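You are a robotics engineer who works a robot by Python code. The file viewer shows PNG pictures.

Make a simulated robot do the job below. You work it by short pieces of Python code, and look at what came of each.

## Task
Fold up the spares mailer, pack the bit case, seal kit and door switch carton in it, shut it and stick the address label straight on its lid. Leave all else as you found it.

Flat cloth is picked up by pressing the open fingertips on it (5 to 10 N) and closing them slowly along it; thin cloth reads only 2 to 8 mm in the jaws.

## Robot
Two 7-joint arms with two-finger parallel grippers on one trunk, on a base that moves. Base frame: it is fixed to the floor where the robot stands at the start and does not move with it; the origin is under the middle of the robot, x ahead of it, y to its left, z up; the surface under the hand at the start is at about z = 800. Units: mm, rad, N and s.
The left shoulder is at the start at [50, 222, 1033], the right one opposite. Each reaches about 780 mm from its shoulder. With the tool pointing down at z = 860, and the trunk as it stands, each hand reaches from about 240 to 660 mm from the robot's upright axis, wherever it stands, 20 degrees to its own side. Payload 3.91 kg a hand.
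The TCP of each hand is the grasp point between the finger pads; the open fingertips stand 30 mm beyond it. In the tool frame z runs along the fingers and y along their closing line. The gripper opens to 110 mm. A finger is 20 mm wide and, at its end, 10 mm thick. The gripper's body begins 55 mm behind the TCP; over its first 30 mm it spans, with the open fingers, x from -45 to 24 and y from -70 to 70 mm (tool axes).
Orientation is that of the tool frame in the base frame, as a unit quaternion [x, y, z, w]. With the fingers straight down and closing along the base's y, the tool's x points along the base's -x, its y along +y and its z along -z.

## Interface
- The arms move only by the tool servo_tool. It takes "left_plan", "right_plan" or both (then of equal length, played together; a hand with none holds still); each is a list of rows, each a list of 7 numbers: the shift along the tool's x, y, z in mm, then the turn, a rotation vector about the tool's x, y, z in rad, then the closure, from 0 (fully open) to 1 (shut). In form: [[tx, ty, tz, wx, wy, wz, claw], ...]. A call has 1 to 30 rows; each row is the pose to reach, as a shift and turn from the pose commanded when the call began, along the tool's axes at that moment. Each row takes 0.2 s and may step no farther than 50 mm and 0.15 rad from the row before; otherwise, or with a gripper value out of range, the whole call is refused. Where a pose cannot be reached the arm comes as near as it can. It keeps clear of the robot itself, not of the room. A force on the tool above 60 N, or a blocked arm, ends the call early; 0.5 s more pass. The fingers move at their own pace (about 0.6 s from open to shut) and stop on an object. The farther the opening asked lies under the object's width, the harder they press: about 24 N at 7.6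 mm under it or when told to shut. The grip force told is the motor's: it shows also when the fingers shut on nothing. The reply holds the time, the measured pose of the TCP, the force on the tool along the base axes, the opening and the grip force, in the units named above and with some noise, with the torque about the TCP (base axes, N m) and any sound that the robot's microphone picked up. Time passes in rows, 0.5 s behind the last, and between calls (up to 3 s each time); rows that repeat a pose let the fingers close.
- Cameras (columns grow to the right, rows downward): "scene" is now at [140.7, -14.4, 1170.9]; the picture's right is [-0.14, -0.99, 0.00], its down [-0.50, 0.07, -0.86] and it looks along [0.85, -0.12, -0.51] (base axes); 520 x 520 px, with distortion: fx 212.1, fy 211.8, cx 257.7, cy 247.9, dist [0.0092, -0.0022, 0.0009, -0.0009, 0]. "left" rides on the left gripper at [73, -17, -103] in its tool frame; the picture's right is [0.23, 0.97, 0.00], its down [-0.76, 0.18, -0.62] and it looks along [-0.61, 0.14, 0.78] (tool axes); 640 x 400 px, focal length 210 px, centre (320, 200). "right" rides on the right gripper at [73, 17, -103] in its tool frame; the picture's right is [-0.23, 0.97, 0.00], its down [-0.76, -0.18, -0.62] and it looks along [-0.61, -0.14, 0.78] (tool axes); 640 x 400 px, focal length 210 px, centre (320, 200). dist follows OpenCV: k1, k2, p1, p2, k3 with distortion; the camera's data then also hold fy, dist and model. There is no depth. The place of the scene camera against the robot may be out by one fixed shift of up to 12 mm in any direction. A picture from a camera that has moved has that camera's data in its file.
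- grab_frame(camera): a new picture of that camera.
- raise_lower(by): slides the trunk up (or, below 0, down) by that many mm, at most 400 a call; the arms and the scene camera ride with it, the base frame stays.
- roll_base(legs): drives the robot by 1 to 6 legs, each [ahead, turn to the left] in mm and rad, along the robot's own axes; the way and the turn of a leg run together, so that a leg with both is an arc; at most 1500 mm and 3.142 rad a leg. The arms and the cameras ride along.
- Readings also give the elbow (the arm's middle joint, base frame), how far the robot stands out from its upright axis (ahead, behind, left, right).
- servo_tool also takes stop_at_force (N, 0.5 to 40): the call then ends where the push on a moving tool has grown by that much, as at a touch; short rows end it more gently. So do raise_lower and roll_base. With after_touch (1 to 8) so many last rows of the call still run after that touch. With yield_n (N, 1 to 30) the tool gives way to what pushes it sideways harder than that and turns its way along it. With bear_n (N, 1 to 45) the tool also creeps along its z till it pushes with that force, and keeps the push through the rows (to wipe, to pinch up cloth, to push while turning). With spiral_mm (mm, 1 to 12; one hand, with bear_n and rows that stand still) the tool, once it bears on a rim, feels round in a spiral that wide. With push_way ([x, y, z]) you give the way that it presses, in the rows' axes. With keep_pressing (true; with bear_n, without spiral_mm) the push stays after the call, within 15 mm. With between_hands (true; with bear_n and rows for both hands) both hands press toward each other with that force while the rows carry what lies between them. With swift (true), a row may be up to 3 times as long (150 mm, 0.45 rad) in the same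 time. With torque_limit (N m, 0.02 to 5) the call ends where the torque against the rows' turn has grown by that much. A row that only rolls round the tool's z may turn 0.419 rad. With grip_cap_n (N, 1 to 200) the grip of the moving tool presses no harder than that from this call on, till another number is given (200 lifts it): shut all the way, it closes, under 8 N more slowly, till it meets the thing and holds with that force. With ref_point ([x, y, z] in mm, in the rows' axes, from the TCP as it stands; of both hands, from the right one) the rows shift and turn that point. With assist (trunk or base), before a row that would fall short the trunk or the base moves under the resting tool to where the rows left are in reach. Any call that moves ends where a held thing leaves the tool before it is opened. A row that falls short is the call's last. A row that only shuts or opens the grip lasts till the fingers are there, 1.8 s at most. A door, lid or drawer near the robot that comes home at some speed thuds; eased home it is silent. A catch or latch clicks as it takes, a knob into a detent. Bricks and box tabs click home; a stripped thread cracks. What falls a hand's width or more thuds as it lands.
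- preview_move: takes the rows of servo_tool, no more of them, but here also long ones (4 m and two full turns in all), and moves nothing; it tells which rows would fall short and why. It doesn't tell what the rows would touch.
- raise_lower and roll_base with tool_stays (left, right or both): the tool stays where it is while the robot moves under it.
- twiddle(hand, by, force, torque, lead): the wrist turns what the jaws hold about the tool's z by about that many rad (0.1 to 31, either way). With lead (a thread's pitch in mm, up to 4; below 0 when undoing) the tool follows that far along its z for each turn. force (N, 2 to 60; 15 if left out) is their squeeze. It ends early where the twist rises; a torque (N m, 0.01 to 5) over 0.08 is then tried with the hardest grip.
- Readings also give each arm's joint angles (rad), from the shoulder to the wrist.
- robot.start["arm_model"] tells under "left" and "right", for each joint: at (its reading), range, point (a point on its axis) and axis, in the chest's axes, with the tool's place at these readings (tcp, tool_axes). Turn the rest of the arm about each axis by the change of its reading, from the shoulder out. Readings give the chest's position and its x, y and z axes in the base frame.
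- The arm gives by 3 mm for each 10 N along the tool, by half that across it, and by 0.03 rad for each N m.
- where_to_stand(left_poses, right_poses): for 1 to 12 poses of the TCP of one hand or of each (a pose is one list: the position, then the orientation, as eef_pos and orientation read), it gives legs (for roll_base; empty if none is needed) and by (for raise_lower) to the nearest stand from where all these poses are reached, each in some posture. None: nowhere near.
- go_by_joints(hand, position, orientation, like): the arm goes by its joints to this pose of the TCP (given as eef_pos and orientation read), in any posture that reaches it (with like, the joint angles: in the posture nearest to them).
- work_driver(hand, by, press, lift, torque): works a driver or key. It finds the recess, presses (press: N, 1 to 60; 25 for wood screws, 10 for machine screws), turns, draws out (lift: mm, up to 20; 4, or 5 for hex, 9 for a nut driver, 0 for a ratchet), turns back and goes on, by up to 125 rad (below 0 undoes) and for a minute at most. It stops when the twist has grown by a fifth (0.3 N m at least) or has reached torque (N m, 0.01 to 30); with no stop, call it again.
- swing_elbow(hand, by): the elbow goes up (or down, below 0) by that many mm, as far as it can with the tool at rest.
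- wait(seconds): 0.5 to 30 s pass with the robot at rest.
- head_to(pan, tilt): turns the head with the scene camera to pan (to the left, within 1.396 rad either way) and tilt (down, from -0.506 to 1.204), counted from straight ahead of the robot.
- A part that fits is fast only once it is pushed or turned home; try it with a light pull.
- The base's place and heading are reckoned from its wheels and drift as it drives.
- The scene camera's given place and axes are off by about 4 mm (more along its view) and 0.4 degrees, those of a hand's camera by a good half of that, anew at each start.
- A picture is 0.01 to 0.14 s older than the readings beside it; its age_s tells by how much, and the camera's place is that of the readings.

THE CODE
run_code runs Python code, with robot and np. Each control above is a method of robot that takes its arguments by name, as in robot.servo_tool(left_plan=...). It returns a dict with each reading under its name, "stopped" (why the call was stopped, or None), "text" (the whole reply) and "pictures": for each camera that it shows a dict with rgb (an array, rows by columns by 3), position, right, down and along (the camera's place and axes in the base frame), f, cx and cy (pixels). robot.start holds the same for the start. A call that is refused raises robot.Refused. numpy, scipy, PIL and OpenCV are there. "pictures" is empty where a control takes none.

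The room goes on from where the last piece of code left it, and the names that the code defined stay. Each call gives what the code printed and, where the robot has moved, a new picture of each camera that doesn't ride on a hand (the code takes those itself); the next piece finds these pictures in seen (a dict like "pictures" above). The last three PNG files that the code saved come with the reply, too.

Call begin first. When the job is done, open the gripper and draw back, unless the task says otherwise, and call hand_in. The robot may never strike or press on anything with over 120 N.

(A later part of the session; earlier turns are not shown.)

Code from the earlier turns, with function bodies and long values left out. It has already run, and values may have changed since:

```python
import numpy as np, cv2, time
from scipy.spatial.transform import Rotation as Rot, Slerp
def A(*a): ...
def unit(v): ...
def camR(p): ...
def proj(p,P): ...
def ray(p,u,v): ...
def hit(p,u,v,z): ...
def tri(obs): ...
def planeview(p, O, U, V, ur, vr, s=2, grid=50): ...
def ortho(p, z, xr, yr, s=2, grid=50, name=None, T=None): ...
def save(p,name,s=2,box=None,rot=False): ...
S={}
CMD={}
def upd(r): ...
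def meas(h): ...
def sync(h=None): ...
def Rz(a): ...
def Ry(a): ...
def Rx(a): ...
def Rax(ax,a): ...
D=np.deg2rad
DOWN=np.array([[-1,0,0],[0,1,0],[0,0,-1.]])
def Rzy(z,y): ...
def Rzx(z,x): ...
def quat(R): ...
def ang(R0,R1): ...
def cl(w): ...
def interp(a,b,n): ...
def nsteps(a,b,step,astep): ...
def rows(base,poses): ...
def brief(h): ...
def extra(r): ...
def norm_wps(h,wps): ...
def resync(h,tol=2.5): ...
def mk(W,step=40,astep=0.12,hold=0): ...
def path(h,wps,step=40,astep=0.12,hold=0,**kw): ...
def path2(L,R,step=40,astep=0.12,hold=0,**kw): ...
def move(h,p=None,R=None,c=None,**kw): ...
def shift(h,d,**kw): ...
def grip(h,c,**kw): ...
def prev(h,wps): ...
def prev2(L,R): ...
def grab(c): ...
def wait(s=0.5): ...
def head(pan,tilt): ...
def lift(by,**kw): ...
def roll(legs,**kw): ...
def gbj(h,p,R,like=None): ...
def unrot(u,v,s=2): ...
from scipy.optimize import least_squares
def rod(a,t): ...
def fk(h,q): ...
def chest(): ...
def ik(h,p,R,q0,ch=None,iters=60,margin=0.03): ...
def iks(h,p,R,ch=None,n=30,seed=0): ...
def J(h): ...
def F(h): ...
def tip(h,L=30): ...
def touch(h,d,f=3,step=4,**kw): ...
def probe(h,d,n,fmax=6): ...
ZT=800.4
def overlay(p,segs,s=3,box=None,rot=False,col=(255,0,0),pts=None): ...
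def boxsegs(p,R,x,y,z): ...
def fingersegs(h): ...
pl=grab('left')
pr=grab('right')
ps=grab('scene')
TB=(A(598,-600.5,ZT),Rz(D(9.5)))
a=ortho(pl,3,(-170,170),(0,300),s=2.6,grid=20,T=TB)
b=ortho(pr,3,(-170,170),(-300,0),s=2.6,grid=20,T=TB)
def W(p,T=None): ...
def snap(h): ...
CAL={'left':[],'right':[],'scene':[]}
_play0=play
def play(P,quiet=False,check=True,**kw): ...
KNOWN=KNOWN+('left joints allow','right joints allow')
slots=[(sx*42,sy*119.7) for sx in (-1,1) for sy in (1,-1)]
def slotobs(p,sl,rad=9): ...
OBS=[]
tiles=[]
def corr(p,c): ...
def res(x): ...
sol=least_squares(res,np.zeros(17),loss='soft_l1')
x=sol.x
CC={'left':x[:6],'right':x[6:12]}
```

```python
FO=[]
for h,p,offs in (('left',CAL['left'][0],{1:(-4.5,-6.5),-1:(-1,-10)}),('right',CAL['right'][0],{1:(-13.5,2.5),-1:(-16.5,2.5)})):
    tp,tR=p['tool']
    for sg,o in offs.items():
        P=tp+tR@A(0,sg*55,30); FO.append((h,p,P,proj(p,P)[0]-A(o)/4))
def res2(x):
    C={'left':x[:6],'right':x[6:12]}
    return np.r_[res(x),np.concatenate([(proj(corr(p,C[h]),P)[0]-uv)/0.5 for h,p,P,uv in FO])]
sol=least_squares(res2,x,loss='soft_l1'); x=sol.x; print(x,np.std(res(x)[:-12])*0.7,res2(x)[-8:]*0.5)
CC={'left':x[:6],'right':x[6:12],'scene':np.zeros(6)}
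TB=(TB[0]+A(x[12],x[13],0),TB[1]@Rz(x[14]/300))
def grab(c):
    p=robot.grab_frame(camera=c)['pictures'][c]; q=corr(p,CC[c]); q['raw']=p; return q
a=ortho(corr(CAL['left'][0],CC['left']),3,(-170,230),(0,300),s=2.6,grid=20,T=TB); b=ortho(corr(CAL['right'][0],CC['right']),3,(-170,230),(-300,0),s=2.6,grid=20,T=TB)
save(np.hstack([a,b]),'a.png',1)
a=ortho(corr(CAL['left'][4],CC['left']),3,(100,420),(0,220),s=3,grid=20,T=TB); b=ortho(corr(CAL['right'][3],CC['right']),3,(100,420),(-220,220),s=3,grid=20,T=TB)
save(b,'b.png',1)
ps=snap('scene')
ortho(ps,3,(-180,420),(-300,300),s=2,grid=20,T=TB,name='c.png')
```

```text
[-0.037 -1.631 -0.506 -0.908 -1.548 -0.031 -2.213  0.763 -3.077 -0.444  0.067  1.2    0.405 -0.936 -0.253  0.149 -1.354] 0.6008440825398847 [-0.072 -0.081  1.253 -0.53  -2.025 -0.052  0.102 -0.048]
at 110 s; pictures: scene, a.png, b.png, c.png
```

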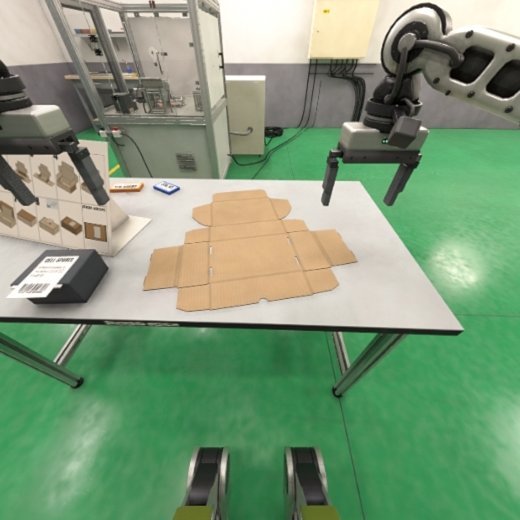

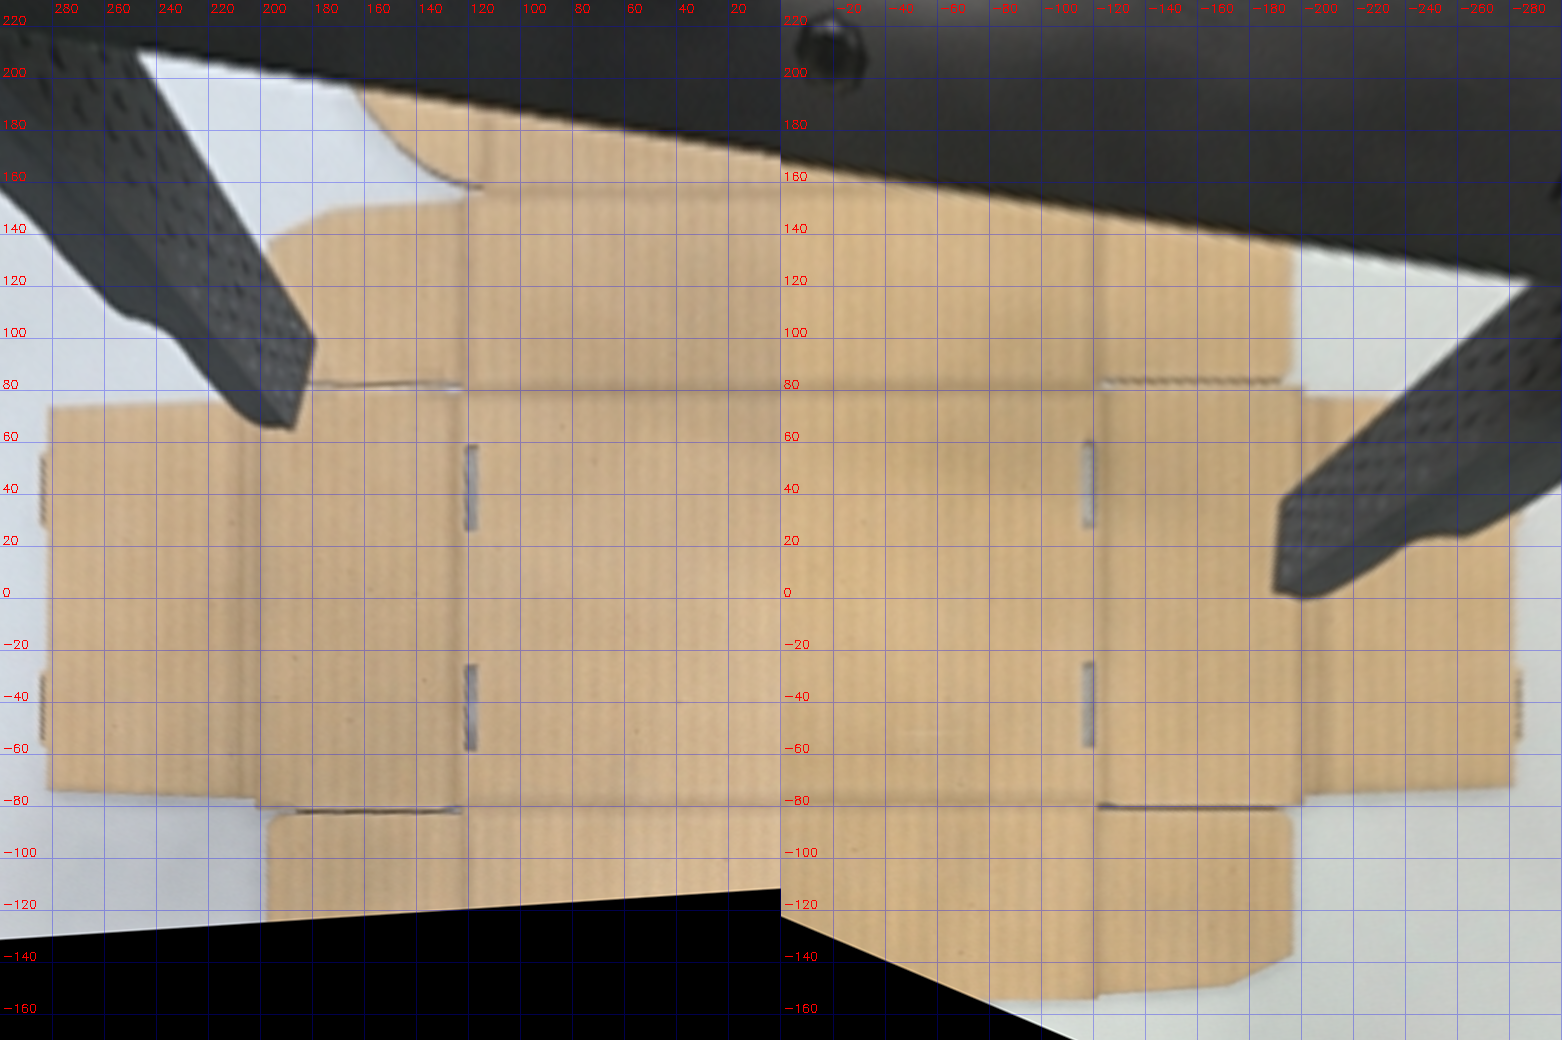

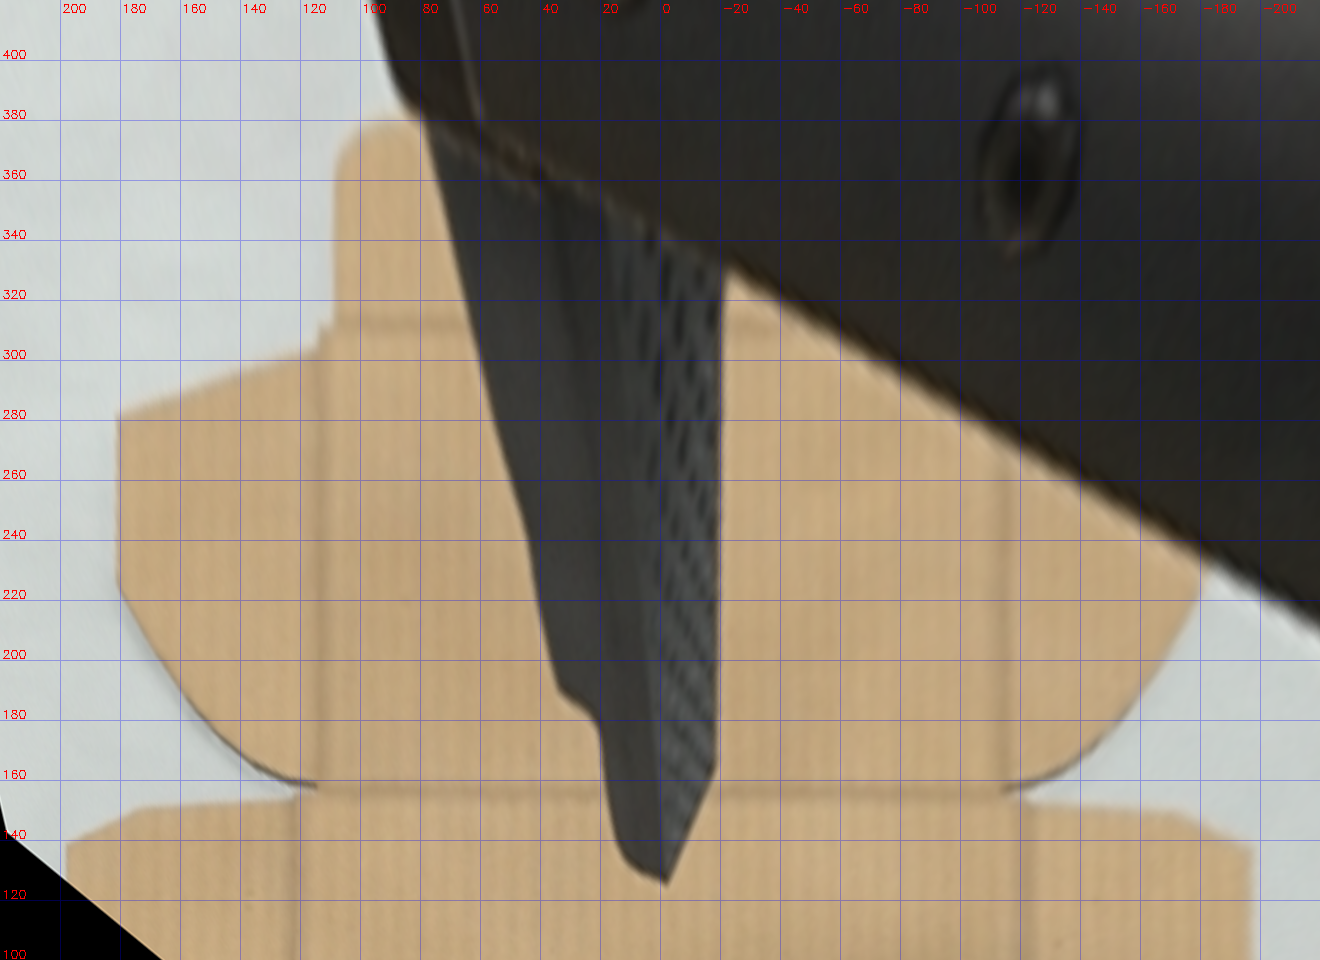

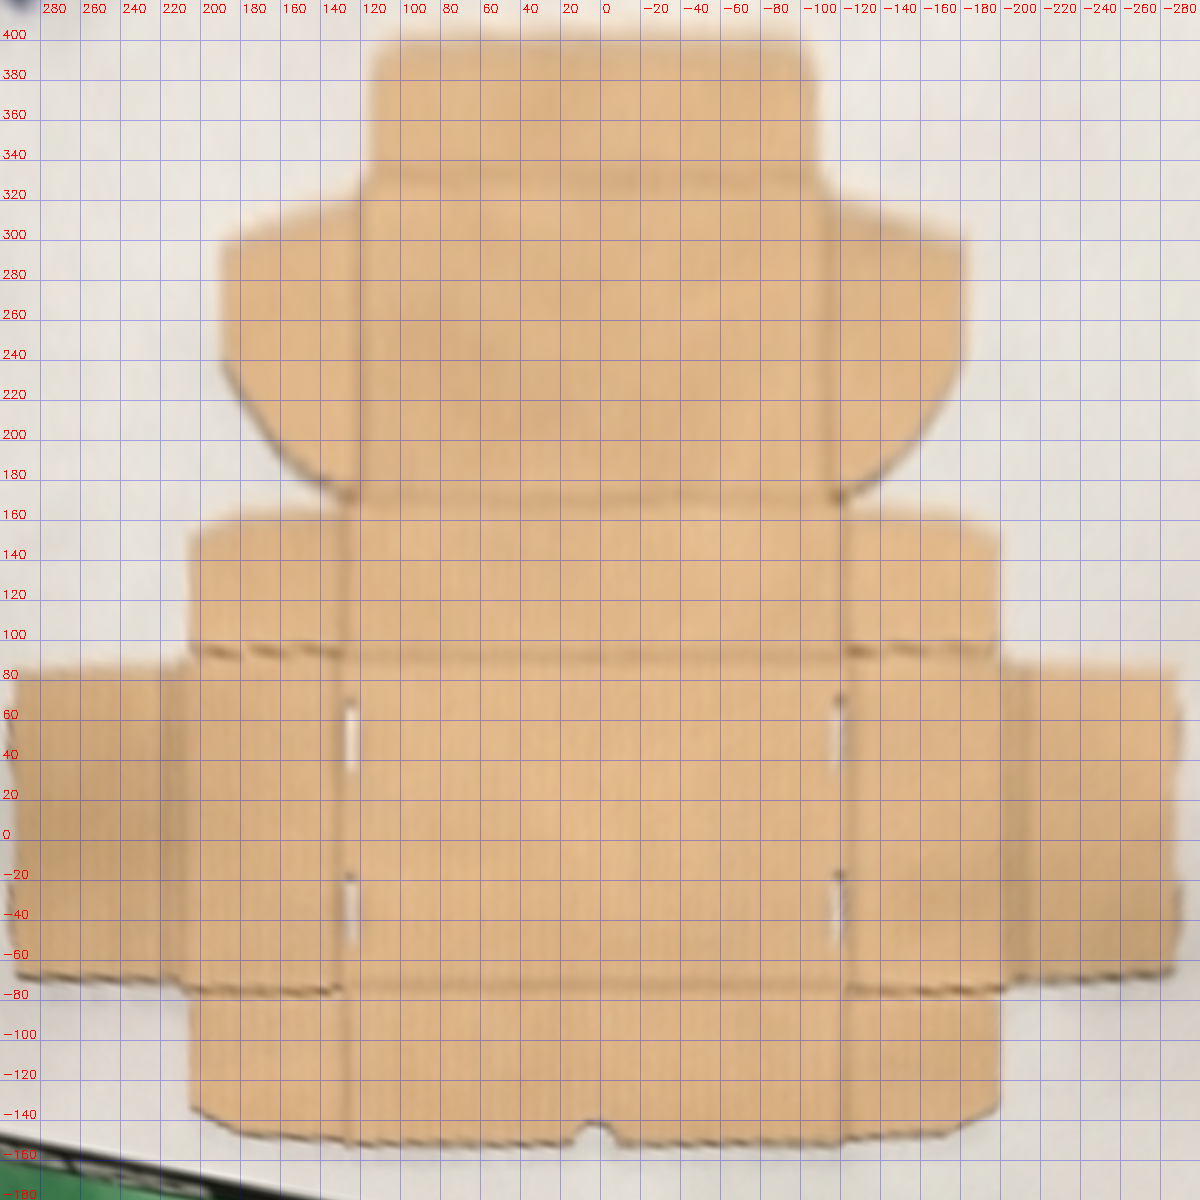

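```python
pairs=[((191,1106),(-137,197)),((999,1106),(-137,-197)),((14,974),(-74,281.5)),((1175,970),(-74,-281.5)),((343,986),(-80,123)),((848,986),(-80,-123)),((345,655),(80,123)),((848,655),(80,-123)),((358,497),(156,113.5)),((832,497),(156,-113.5)),((221,243),(282,181)),((968,243),(282,-181)),((594,176),(312,0))]
SO=[(ps['raw'],W([t[0],t[1],3]),proj(ps['raw'],W([420-o[1]/2,300-o[0]/2,3]))[0]) for o,t in pairs]
def res3(c): return np.r_[np.concatenate([(proj(corr(p,c),P)[0]-uv)/0.5 for p,P,uv in SO]),c[:3]/9,c[3:]/2]
c=least_squares(res3,np.zeros(6)).x; print(c,np.std(res3(c)[:-6])*0.5); CC['scene']=c
LIB4=r'''
ANG0=dict(front=0,back=0,lid=0,tuck=0,dustL=0,dustR=0,earFL=0,earFR=0,earBL=0,earBR=0,sideL=0,sideR=0,stripL=0,stripR=0,innerL=0,innerR=0)
def mir(P): return [(x,-y) for x,y in P]
earB=[(82,121.5),(82,197),(137,197),(149,173),(153,121.5)]; earF=[(-x,y) for x,y in earB]
dust=[(158,113.5),(162,133),(175,148),(198,165),(225,181),(282,181),(303,113.5)]
side=[(-80,124.5),(-80,201),(80,201),(80,124.5)]; strip=[(-77,201),(-77,207.5),(77,207.5),(77,201)]; inner=[(-77,207.5),(-74,281.5),(74,281.5),(77,207.5)]
PAN={'base':(None,None,None,[(-80,-124.5),(-80,124.5),(80,124.5),(80,-124.5)]),
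'front':('base',(-80,0),(0,1,0),[(-80,-121.5),(-155,-121.5),(-155,-12),(-143,0),(-155,12),(-155,121.5),(-80,121.5)]),
'back':('base',(80,0),(0,-1,0),[(80,-121.5),(156,-121.5),(156,121.5),(80,121.5)]),
'lid':('back',(156,0),(0,-1,0),[(156,-113.5),(312,-113.5),(312,113.5),(156,113.5)]),
'tuck':('lid',(312,0),(0,-1,0),[(312,-108),(365,-108),(376,-103),(380,-92),(380,92),(376,103),(365,108),(312,108)]),
'dustL':('lid',(0,113.5),(1,0,0),dust),'dustR':('lid',(0,-113.5),(-1,0,0),mir(dust)),
'earFL':('front',(0,121.5),(1,0,0),earF),'earFR':('front',(0,-121.5),(-1,0,0),mir(earF)),
'earBL':('back',(0,121.5),(1,0,0),earB),'earBR':('back',(0,-121.5),(-1,0,0),mir(earB)),
'sideL':('base',(0,124.5),(1,0,0),side),'sideR':('base',(0,-124.5),(-1,0,0),mir(side)),
'stripL':('sideL',(0,201),(1,0,0),strip),'stripR':('sideR',(0,-201),(-1,0,0),mir(strip)),
'innerL':('stripL',(0,207.5),(1,0,0),inner),'innerR':('stripR',(0,-207.5),(-1,0,0),mir(inner))}
def frames(an,T=None):
    T=T or TB; Fr={'base':(T[0]+T[1]@A(0,0,1.5),T[1])}
    for k,(par,hp,ax,poly) in PAN.items():
        if par is None: continue
        t,R=Fr[par]; hp=A(hp[0],hp[1],0); Rk=rod(A(ax),D(an[k]))
        Fr[k]=(t+R@(hp-Rk@hp),R@Rk)
    return Fr
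def pp(k,xy,an=None,T=None,z=0):
    t,R=frames(an or AN,T)[k]; return t+R@A(xy[0],xy[1],z)
def boxmodel(an=None,T=None,only=None):
    Fr=frames(an or AN,T); out=[]
    for k,(par,hp,ax,poly) in PAN.items():
        if only and k not in only: continue
        t,R=Fr[k]; P=np.array([(x,y,0) for x,y in poly+poly[:1]],float); out.append(P@R.T+t)
    return out
def Bf(P,T=None):
    T=T or TB; return (np.array(P,float)-T[0])@T[1]
def Bv(v): return TB[1]@A(v)
def autobox(p,segs,m=15):
    q=proj(p,np.vstack([s[0] if isinstance(s,tuple) else s for s in segs])); H,Wd=p['rgb'].shape[:2]
    lo=np.clip(np.nanmin(q,0)-m,0,[Wd,H]); hi=np.clip(np.nanmax(q,0)+m,0,[Wd,H]); return (int(lo[0]),int(lo[1]),int(hi[0]),int(hi[1]))
PIC={}
def look(cams=('scene','left','right'),ov=True,fresh=True):
    if fresh: wait(0.5)
    for c in cams:
        if fresh: PIC[c]=grab(c)
        p=PIC[c]; segs=boxmodel() if ov else []
        if c=='scene':
            b=autobox(p,boxmodel(),35); s=min(6,1500/(b[2]-b[0]),1100/(b[3]-b[1])); s=int(s) if s>=2 else 2
            save(overlay(p,segs,s,b),'scene_.png',1); PIC['sbox']=(b,s)
        else:
            save(overlay(p,segs,2,(0,0,640,280),True) ,c+'_.png',1)
def px(c,u,v):
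    if c=='scene':
        b,s=PIC['sbox']; return (PIC[c],(u+0.5)/s-0.5+b[0],(v+0.5)/s-0.5+b[1])
    return (PIC[c],639.5-(u+0.5)/2,279.5-(v+0.5)/2)
'''
open('lib4.py','w').write(LIB4); exec(LIB4); AN=dict(ANG0)
ps=snap('scene')
save(overlay(ps,boxmodel()+fingersegs('left')+fingersegs('right'),4,(30,120,430,340)),'a.png',1)
```

```text
[ 2.347  5.208 11.356 -0.657  0.584  0.082] 0.2573094138597292
at 110 s; pictures: scene, a.png
```

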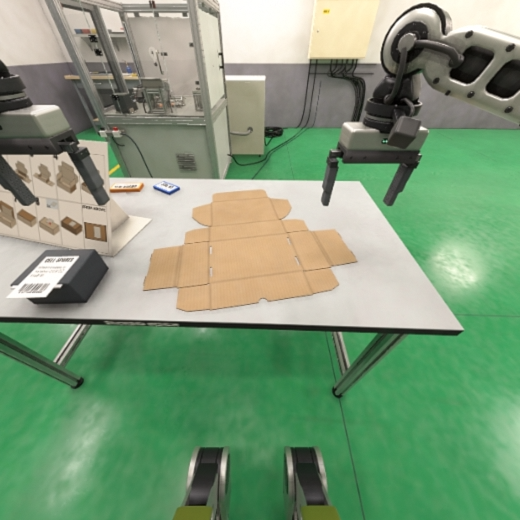

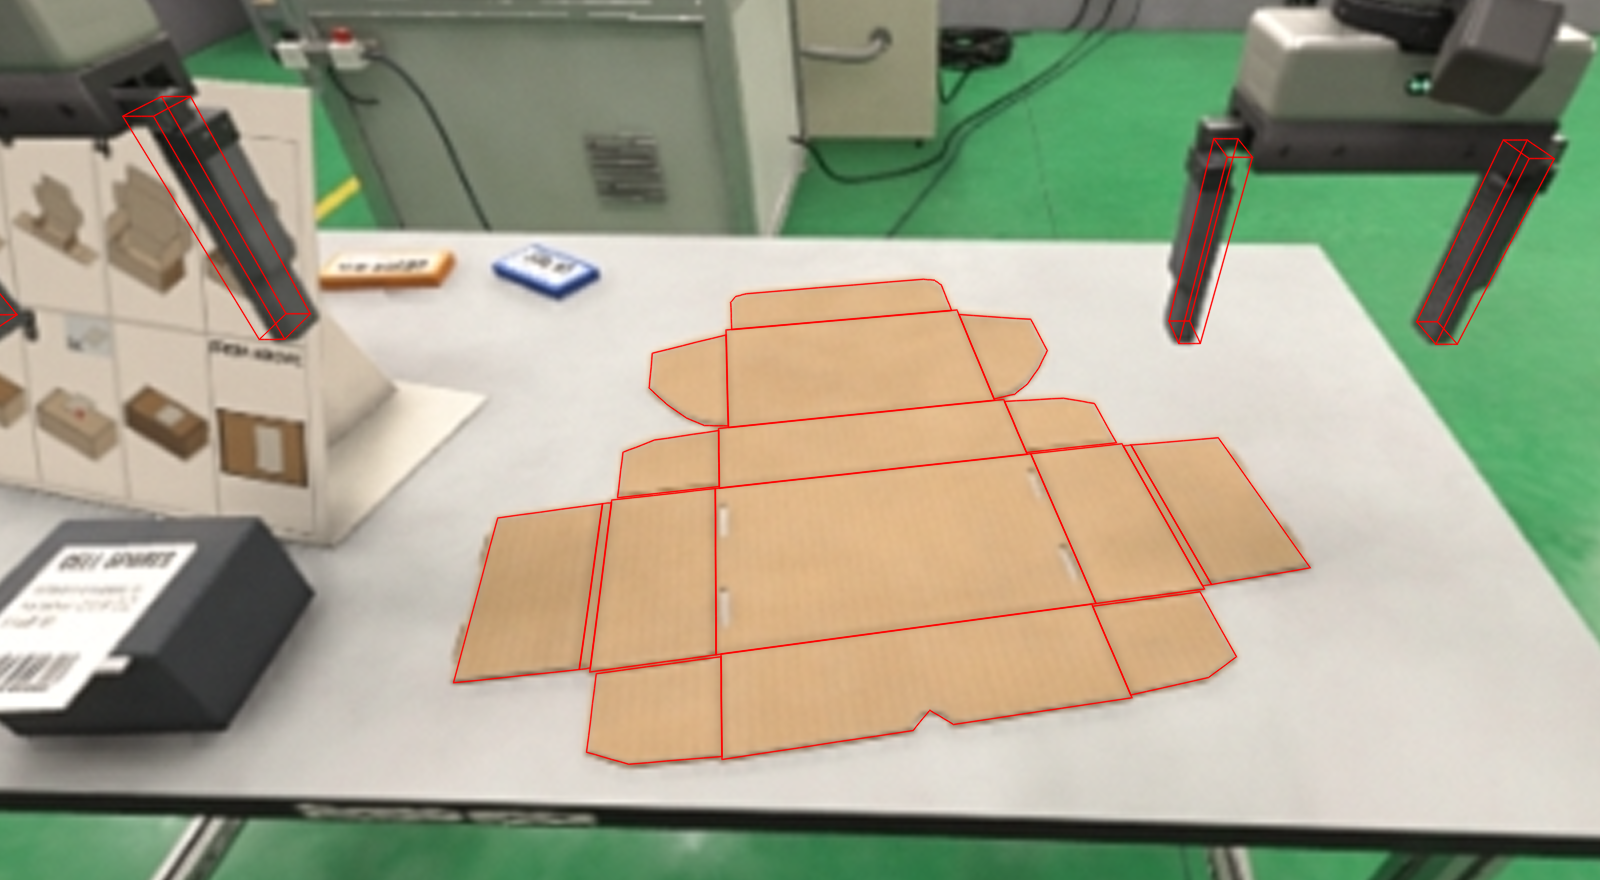

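```python
Rb=Rzy([-0.25,0.45,-0.85],(Rz(-2.9)@DOWN)[:,1])
path('right',[([520,-800,1050],Rz(-1.5)@DOWN),([500,-830,1000],Rb)])
p=snap('right'); save(p,'a.png',2,rot=True); print(J('right'))
im=planeview(p,[0,-607,0],[1,0,0],[0,0,-1],(-300,500),(-1200,0),s=0.8)
for x in range(-300,500,100): cv2.line(im,(int((x+300)*.8),0),(int((x+300)*.8),2000),(255,0,0),1); cv2.putText(im,str(x),(int((x+300)*.8),12),0,0.4,(255,0,0))
for z in range(0,1200,100): cv2.putText(im,str(z),(0,int((1200-z)*.8)),0,0.4,(255,0,0))
save(im,'b.png',1)
```

```text
R p=[ 503.  -829.9  999.3] err=[ 3.   0.1 -0.7] aerr=0.007 F=[0.4, -0.2, 0.1] T=[-0.02, 0.03, 0.0] w=109.7 g=0.0
[ 1.562  0.843 -1.449  1.377 -1.051  1.658  0.384]
at 116 s; pictures: scene, a.png, b.png
```

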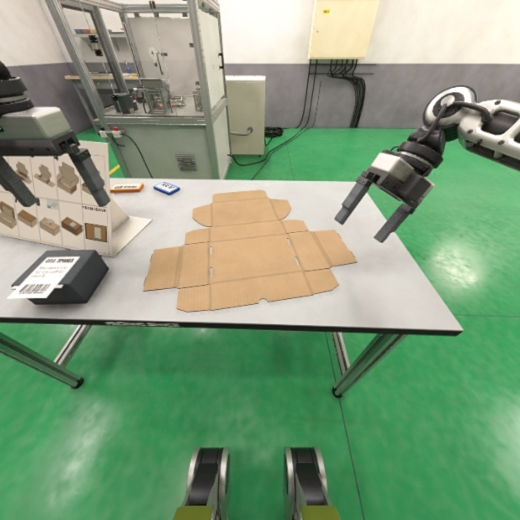

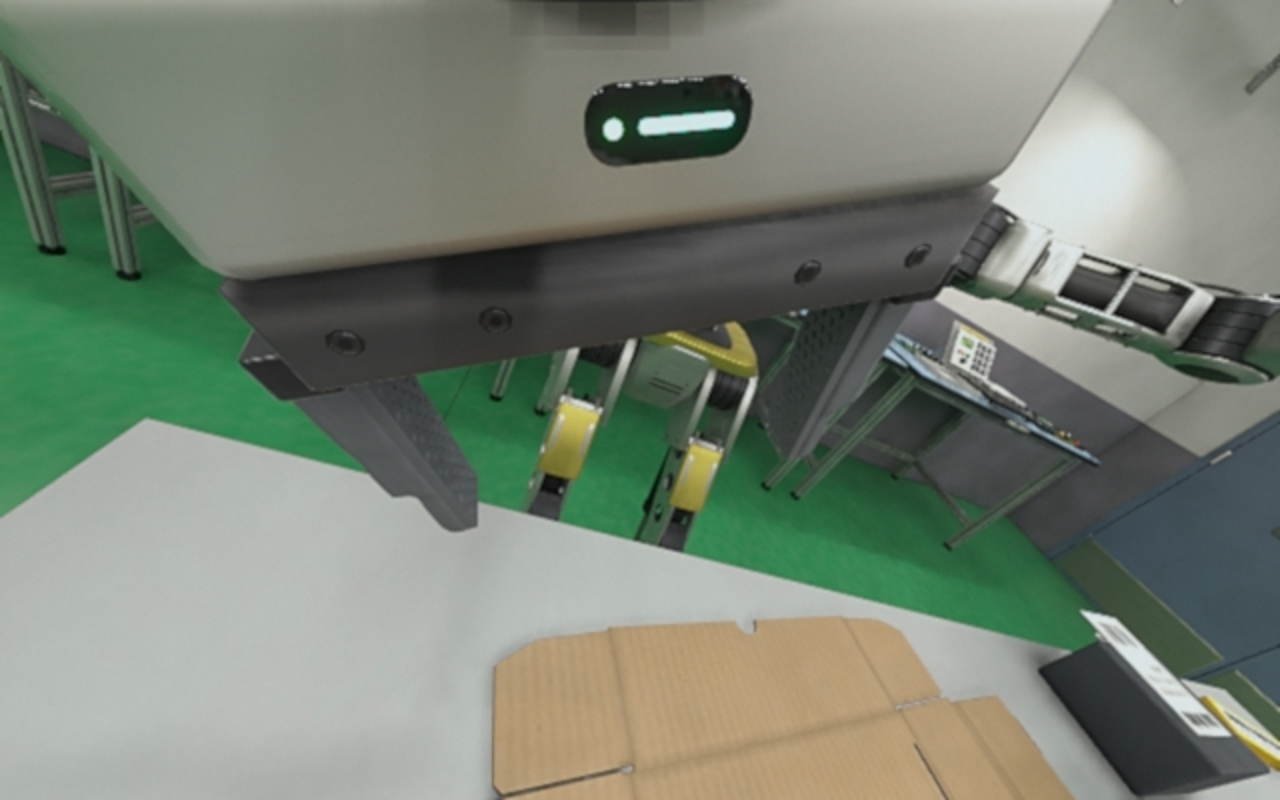

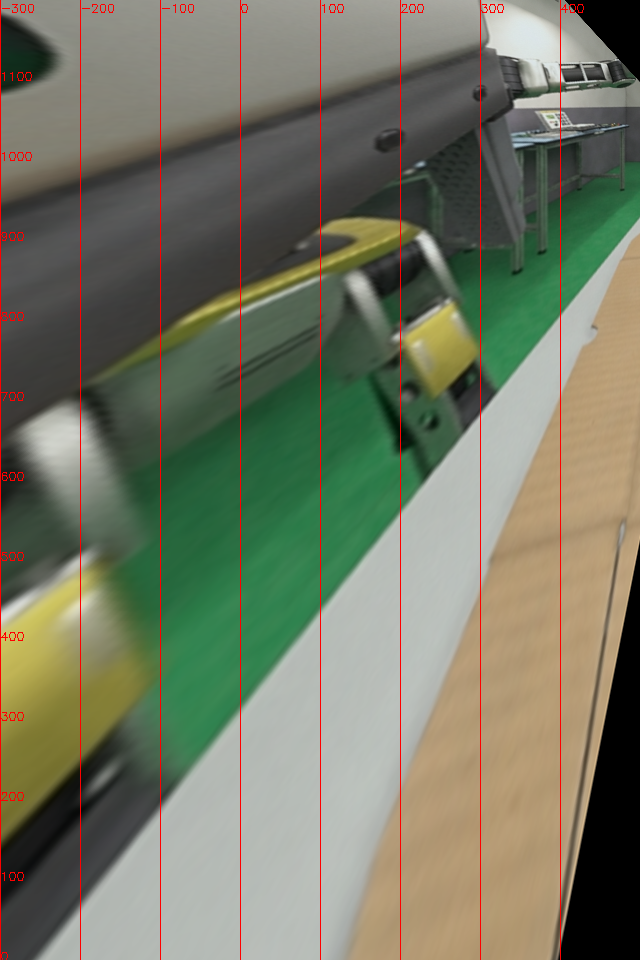

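```python
ps=snap('scene')
e1=hit(ps,100,324.3,ZT); e2=hit(ps,440,329,ZT)
ortho(ps,ZT,(340,460),(-1100,-100),s=1.5,grid=20,name='a.png')
path('right',[([520,-800,1050],Rz(-1.5)@DOWN),([520,-780,1000],DOWN,1)],quiet=True)
RB=TB[1]@DOWN
path2([(W([-50,100,120]),RB,1),(W([-50,100,42]),RB)],[(W([-50,-100,120]),RB,1),(W([-50,-100,42]),RB)])
path2([(W([-50,100,31]),RB)],[(W([-50,-100,31]),RB)],step=3,hold=2)
```

```text
L p=[ 536.  -510.5  841. ] err=[ 3.3  0.5 -1.4] aerr=0.004 F=[-0.2, 0.3, -0.8] T=[0.01, 0.0, -0.01] w=0.0 g=16.5
R p=[ 569.5 -705.5  844.7] err=[4.  2.8 2.3] aerr=0.005 F=[-0.3, -0.3, 0.3] T=[0.0, -0.02, 0.01] w=0.0 g=19.4
L p=[ 534.8 -510.8  833.3] err=[2.1 0.2 1.9] aerr=0.002 F=[-0.9, 0.6, 4.9] T=[0.0, 0.01, -0.03] w=0.0 g=17.5
R p=[ 568.6 -707.5  832.7] err=[3.1 0.8 1.3] aerr=0.009 F=[0.3, 1.2, 1.2] T=[0.05, -0.05, 0.03] w=0.0 g=19.3
at 126 s; pictures: scene, a.png
```

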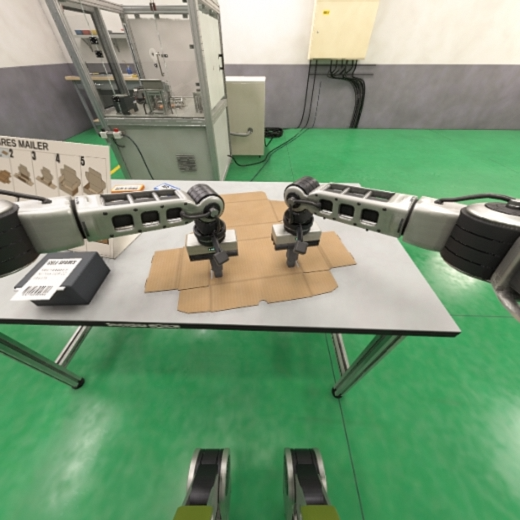

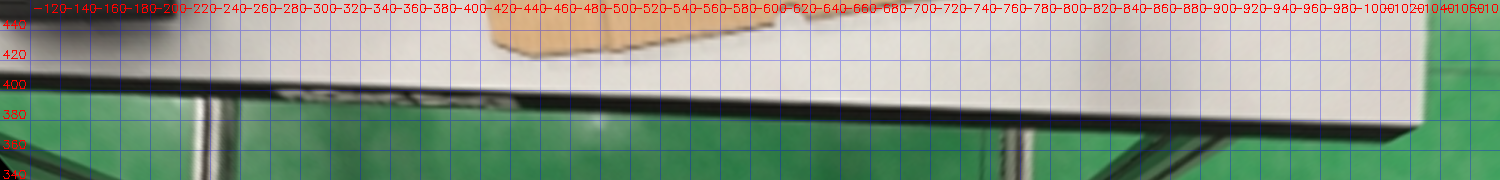

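```python
path2([(W([-50,100,29.5]),RB)],[(W([-50,-100,28.7]),RB)],step=3,hold=2)
T1=(A(495,-650,ZT),Rz(D(-1)))
def Tmix(T0,T1,a): return (T0[0]+(T1[0]-T0[0])*a, T0[1]@Rot.from_rotvec(Rot.from_matrix(T0[1].T@T1[1]).as_rotvec()*a).as_matrix())
L=[];Rr=[]
for a in np.linspace(0,1,21)[1:]:
    T=Tmix(TB,T1,a); L.append((W([-50,100,29.5],T),T[1]@DOWN,1)); Rr.append((W([-50,-100,28.7],T),T[1]@DOWN,1))
play({'left':L[:10],'right':Rr[:10]}); play({'left':L[10:],'right':Rr[10:]})
TB=T1
path2([(CMD['left'][0]+A(0,0,20),),(CMD['left'][0]+A(40,30,130),None,0)],[(CMD['right'][0]+A(0,0,20),),(CMD['right'][0]+A(40,-30,130),None,0)])
look()
```

```text
L p=[ 534.7 -510.8  833.3] err=[2.  0.2 3.4] aerr=0.005 F=[2.0, 1.5, 5.7] T=[0.03, 0.0, 0.02] w=0.0 g=16.3
R p=[ 568.6 -707.5  832.7] err=[3.1 0.8 3.6] aerr=0.009 F=[-0.8, -0.4, 6.3] T=[-0.01, 0.05, 0.01] w=0.0 g=18.9
L p=[ 490.5 -528.2  833. ] err=[1.  1.5 3.1] aerr=0.005 F=[1.7, 1.7, 8.1] T=[0.07, -0.09, -0.06] w=0.0 g=16.3
R p=[ 508.4 -729.9  832.5] err=[ 4.2 -0.8  3.4] aerr=0.008 F=[3.2, 0.8, 9.7] T=[0.01, -0.06, -0.05] w=0.0 g=18.6
L p=[ 447.  -548.5  833.2] err=[0.2 0.6 3.3] aerr=0.011 F=[2.3, 2.4, 8.6] T=[0.05, -0.08, 0.0] w=0.0 g=16.7
R p=[ 445.6 -747.1  833.2] err=[2.3 2.  4.1] aerr=0.006 F=[3.5, 0.5, 8.0] T=[0.02, -0.08, 0.01] w=0.0 g=19.1
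L p=[ 487.3 -517.8  961.3] err=[0.5 1.3 1.4] aerr=0.002 F=[-0.2, 0.2, 0.4] T=[-0.03, 0.0, -0.05] w=109.4 g=0.1
R p=[ 481.7 -781.1  958.7] err=[-1.6 -2.  -0.4] aerr=0.007 F=[0.1, 0.4, 0.0] T=[0.0, 0.0, 0.03] w=109.8 g=0.0
at 134 s; pictures: scene, scene_.png, left_.png, right_.png
```

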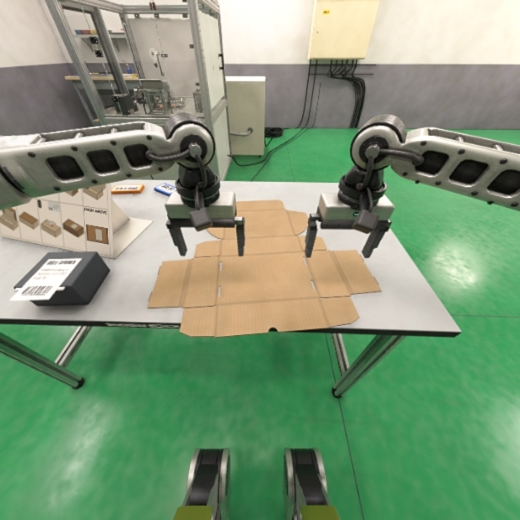

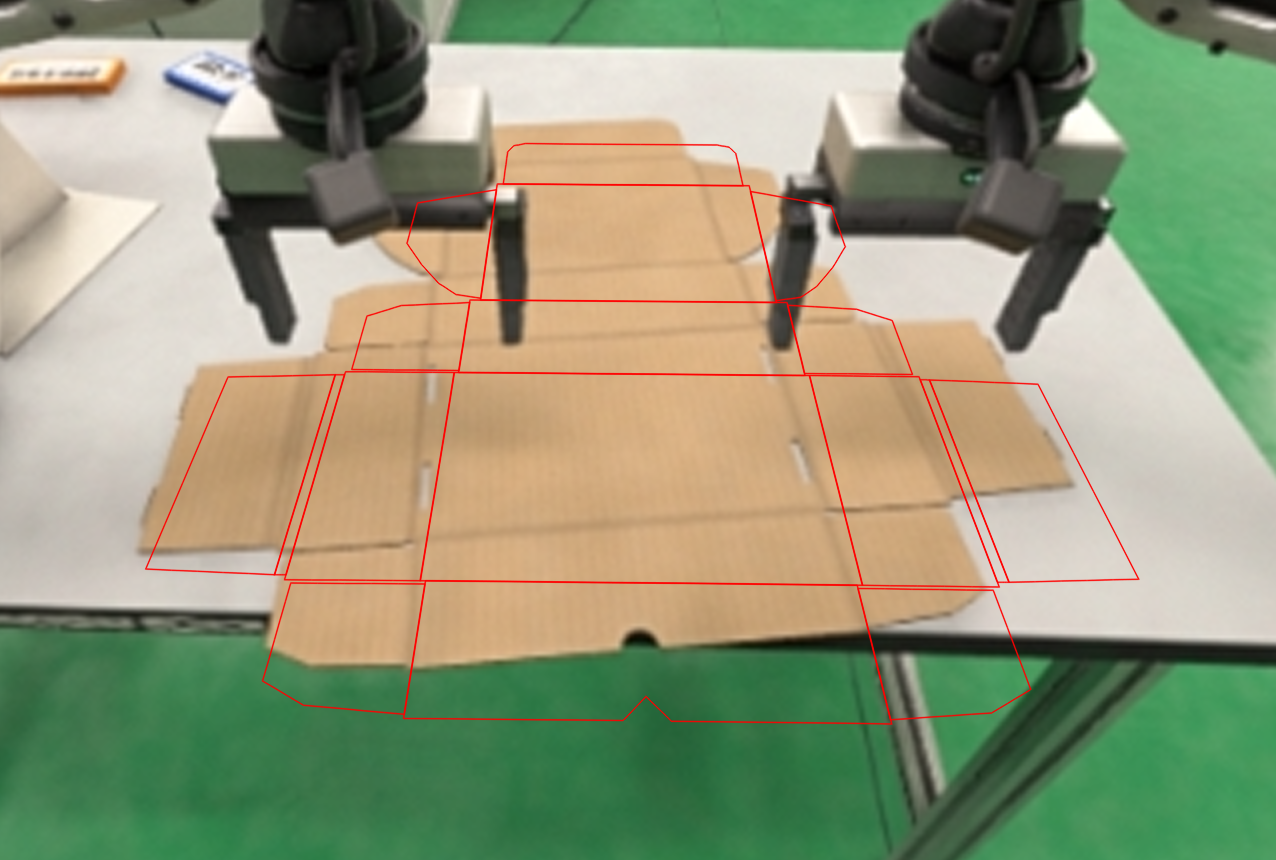

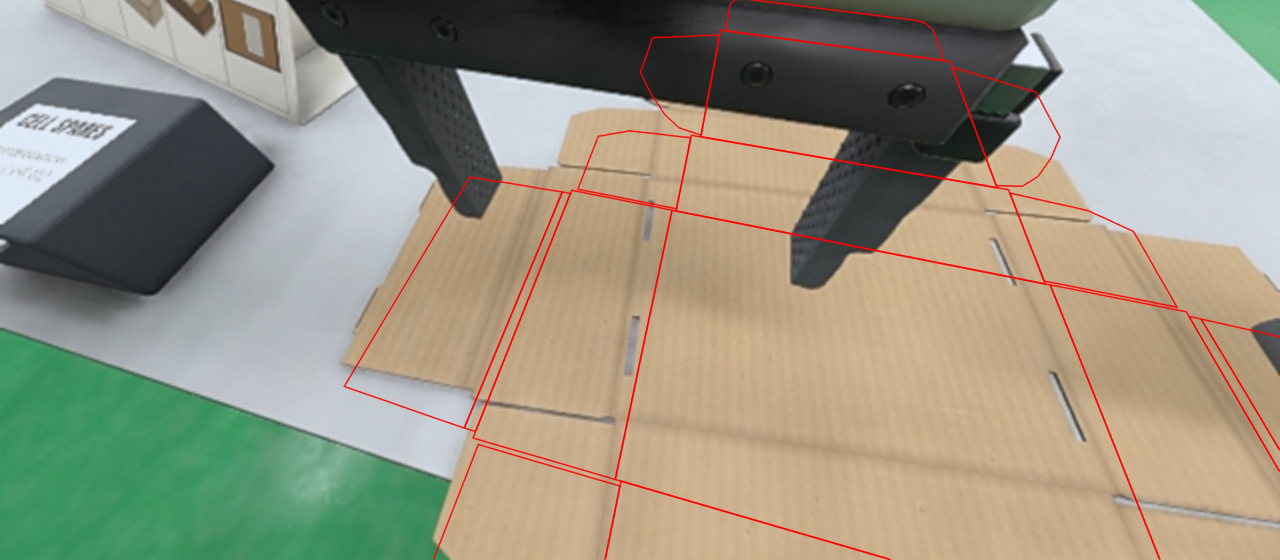

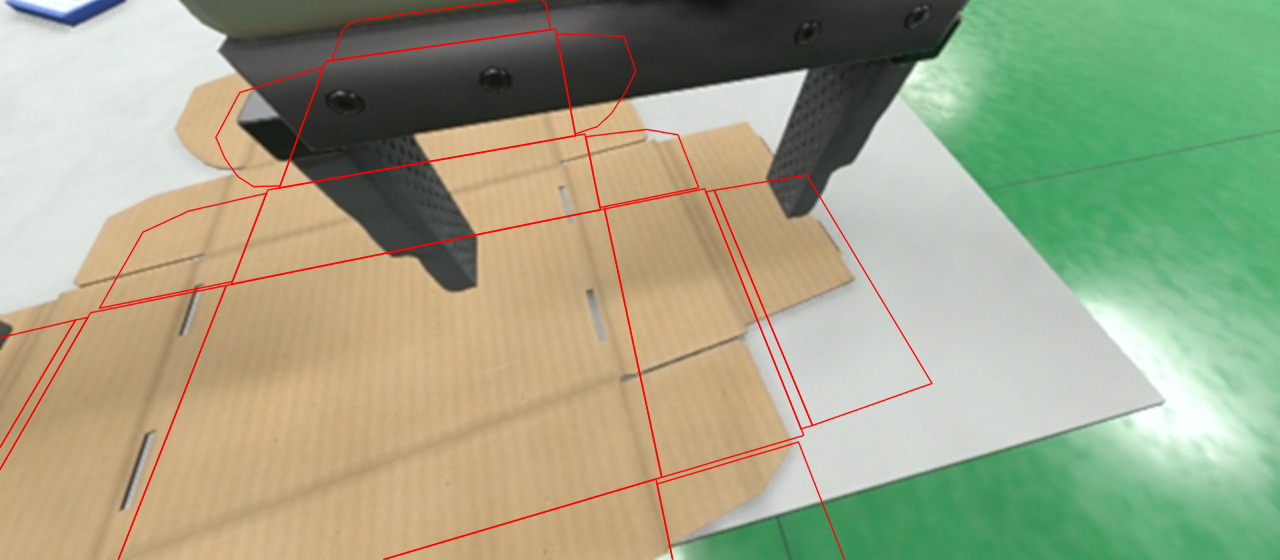

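```python
def fit(obs,free=(),pose=True,z=1.5,apply=True):
    global TB,AN
    O=[(px(c,u,v) if isinstance(c,str) else (c,u,v),k,xy) for c,u,v,k,xy in obs]
    def un(x):
        T=(TB[0]+A(x[0],x[1],0),TB[1]@Rz(x[2]/200)) if pose else TB
        an=dict(AN)
        for i,k in enumerate(free): an[k]=AN[k]+x[3+i]
        return T,an
    def rs(x):
        T,an=un(x); Fr=frames(an,T); out=[]
        for (p,u,v),k,xy in O:
            P=Fr[k][0]+Fr[k][1]@A(xy[0],xy[1],xy[2] if len(xy)>2 else (z if k=='base' else 0)); d=ray(p,u,v); e=P-p['position']; out+=list(e-d*(e@d))
        return np.r_[out,x*0.003]
    s=least_squares(rs,np.zeros(3+len(free))); T,an=un(s.x)
    print('pose',np.round(T[0][:2],1),round(np.rad2deg(np.arctan2(T[1][1,0],T[1][0,0])),2),{k:round(an[k],1) for k in free},'res',np.round(np.linalg.norm(rs(s.x)[:3*len(O)].reshape(-1,3),axis=1),1))
    if apply: TB,AN=T,an
SL={'FL':(-42.1,118.5),'BL':(42.1,118.5),'FR':(-42.1,-118.5),'BR':(42.1,-118.5)}
fit([('left',632,346,'base',SL['FL']),('left',649,220,'base',SL['BL']),('left',1067,406,'base',SL['FR']),('right',597,315,'base',SL['FR']),('right',565,203,'base',SL['BR']),('right',137,470,'base',SL['FL'])])
RB=TB[1]@DOWN
sync()
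path2([(W([-30,100,60]),RB,1),(W([-30,100,40]),RB)],[(W([-30,-100,60]),RB,1),(W([-30,-100,40]),RB)],quiet=True)
path2([(W([-30,100,29.5]),RB)],[(W([-30,-100,29.5]),RB)],step=3,hold=2)
L=[];Rr=[]
for a in np.linspace(0,1,31)[1:]:
    T=Tmix(TB,T1,a); L.append((W([-30,100,29.5],T),T[1]@DOWN,1)); Rr.append((W([-30,-100,29.5],T),T[1]@DOWN,1))
for i in (0,15): play({'left':L[i:i+15],'right':Rr[i:i+15]})
TB=T1
path2([(CMD['left'][0]+A(0,0,20),),(CMD['left'][0]+A(40,30,130),None,0)],[(CMD['right'][0]+A(0,0,20),),(CMD['right'][0]+A(40,-30,130),None,0)])
look()
```

```text
pose [ 531.1 -634.4] 4.58 {} res [0.6 0.6 0.6 0.9 0.9 0.7]
L p=[ 493.  -535.   831.9] err=[-0.3  2.1  2. ] aerr=0.003 F=[-2.1, 3.5, 10.6] T=[0.08, 0.09, -0.04] w=0.1 g=16.9
R p=[ 511.1 -736.   833.6] err=[1.9 0.5 3.7] aerr=0.006 F=[-0.3, -0.1, 3.2] T=[-0.03, -0.03, -0.03] w=0.0 g=18.6
L p=[ 481.7 -542.5  833.4] err=[1.7 0.7 3.5] aerr=0.017 F=[3.6, 1.2, 9.5] T=[0.02, -0.02, -0.01] w=0.1 g=17.0
R p=[ 490.1 -741.8  833. ] err=[3.9 1.3 3.1] aerr=0.006 F=[1.5, -0.5, 6.7] T=[0.02, -0.07, 0.0] w=0.0 g=18.8
L p=[ 468.2 -549.   832.9] err=[1.5 0.5 3. ] aerr=0.010 F=[3.0, 1.7, 7.4] T=[0.03, -0.01, -0.03] w=0.1 g=16.7
R p=[ 466.6 -748.8  833.8] err=[3.3 0.7 3.9] aerr=0.005 F=[1.8, 0.7, 7.2] T=[0.05, -0.01, 0.03] w=0.0 g=19.2
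L p=[ 506.3 -519.7  960.6] err=[-0.4 -0.2  0.7] aerr=0.005 F=[-0.2, -0.2, 0.0] T=[0.01, 0.02, 0.01] w=109.6 g=0.1
R p=[ 508.1 -777.   956.7] err=[ 4.8  2.5 -3.2] aerr=0.008 F=[0.3, -0.1, 0.2] T=[-0.03, -0.03, -0.04] w=110.0 g=0.1
at 146 s; pictures: scene, scene_.png, left_.png, right_.png
```

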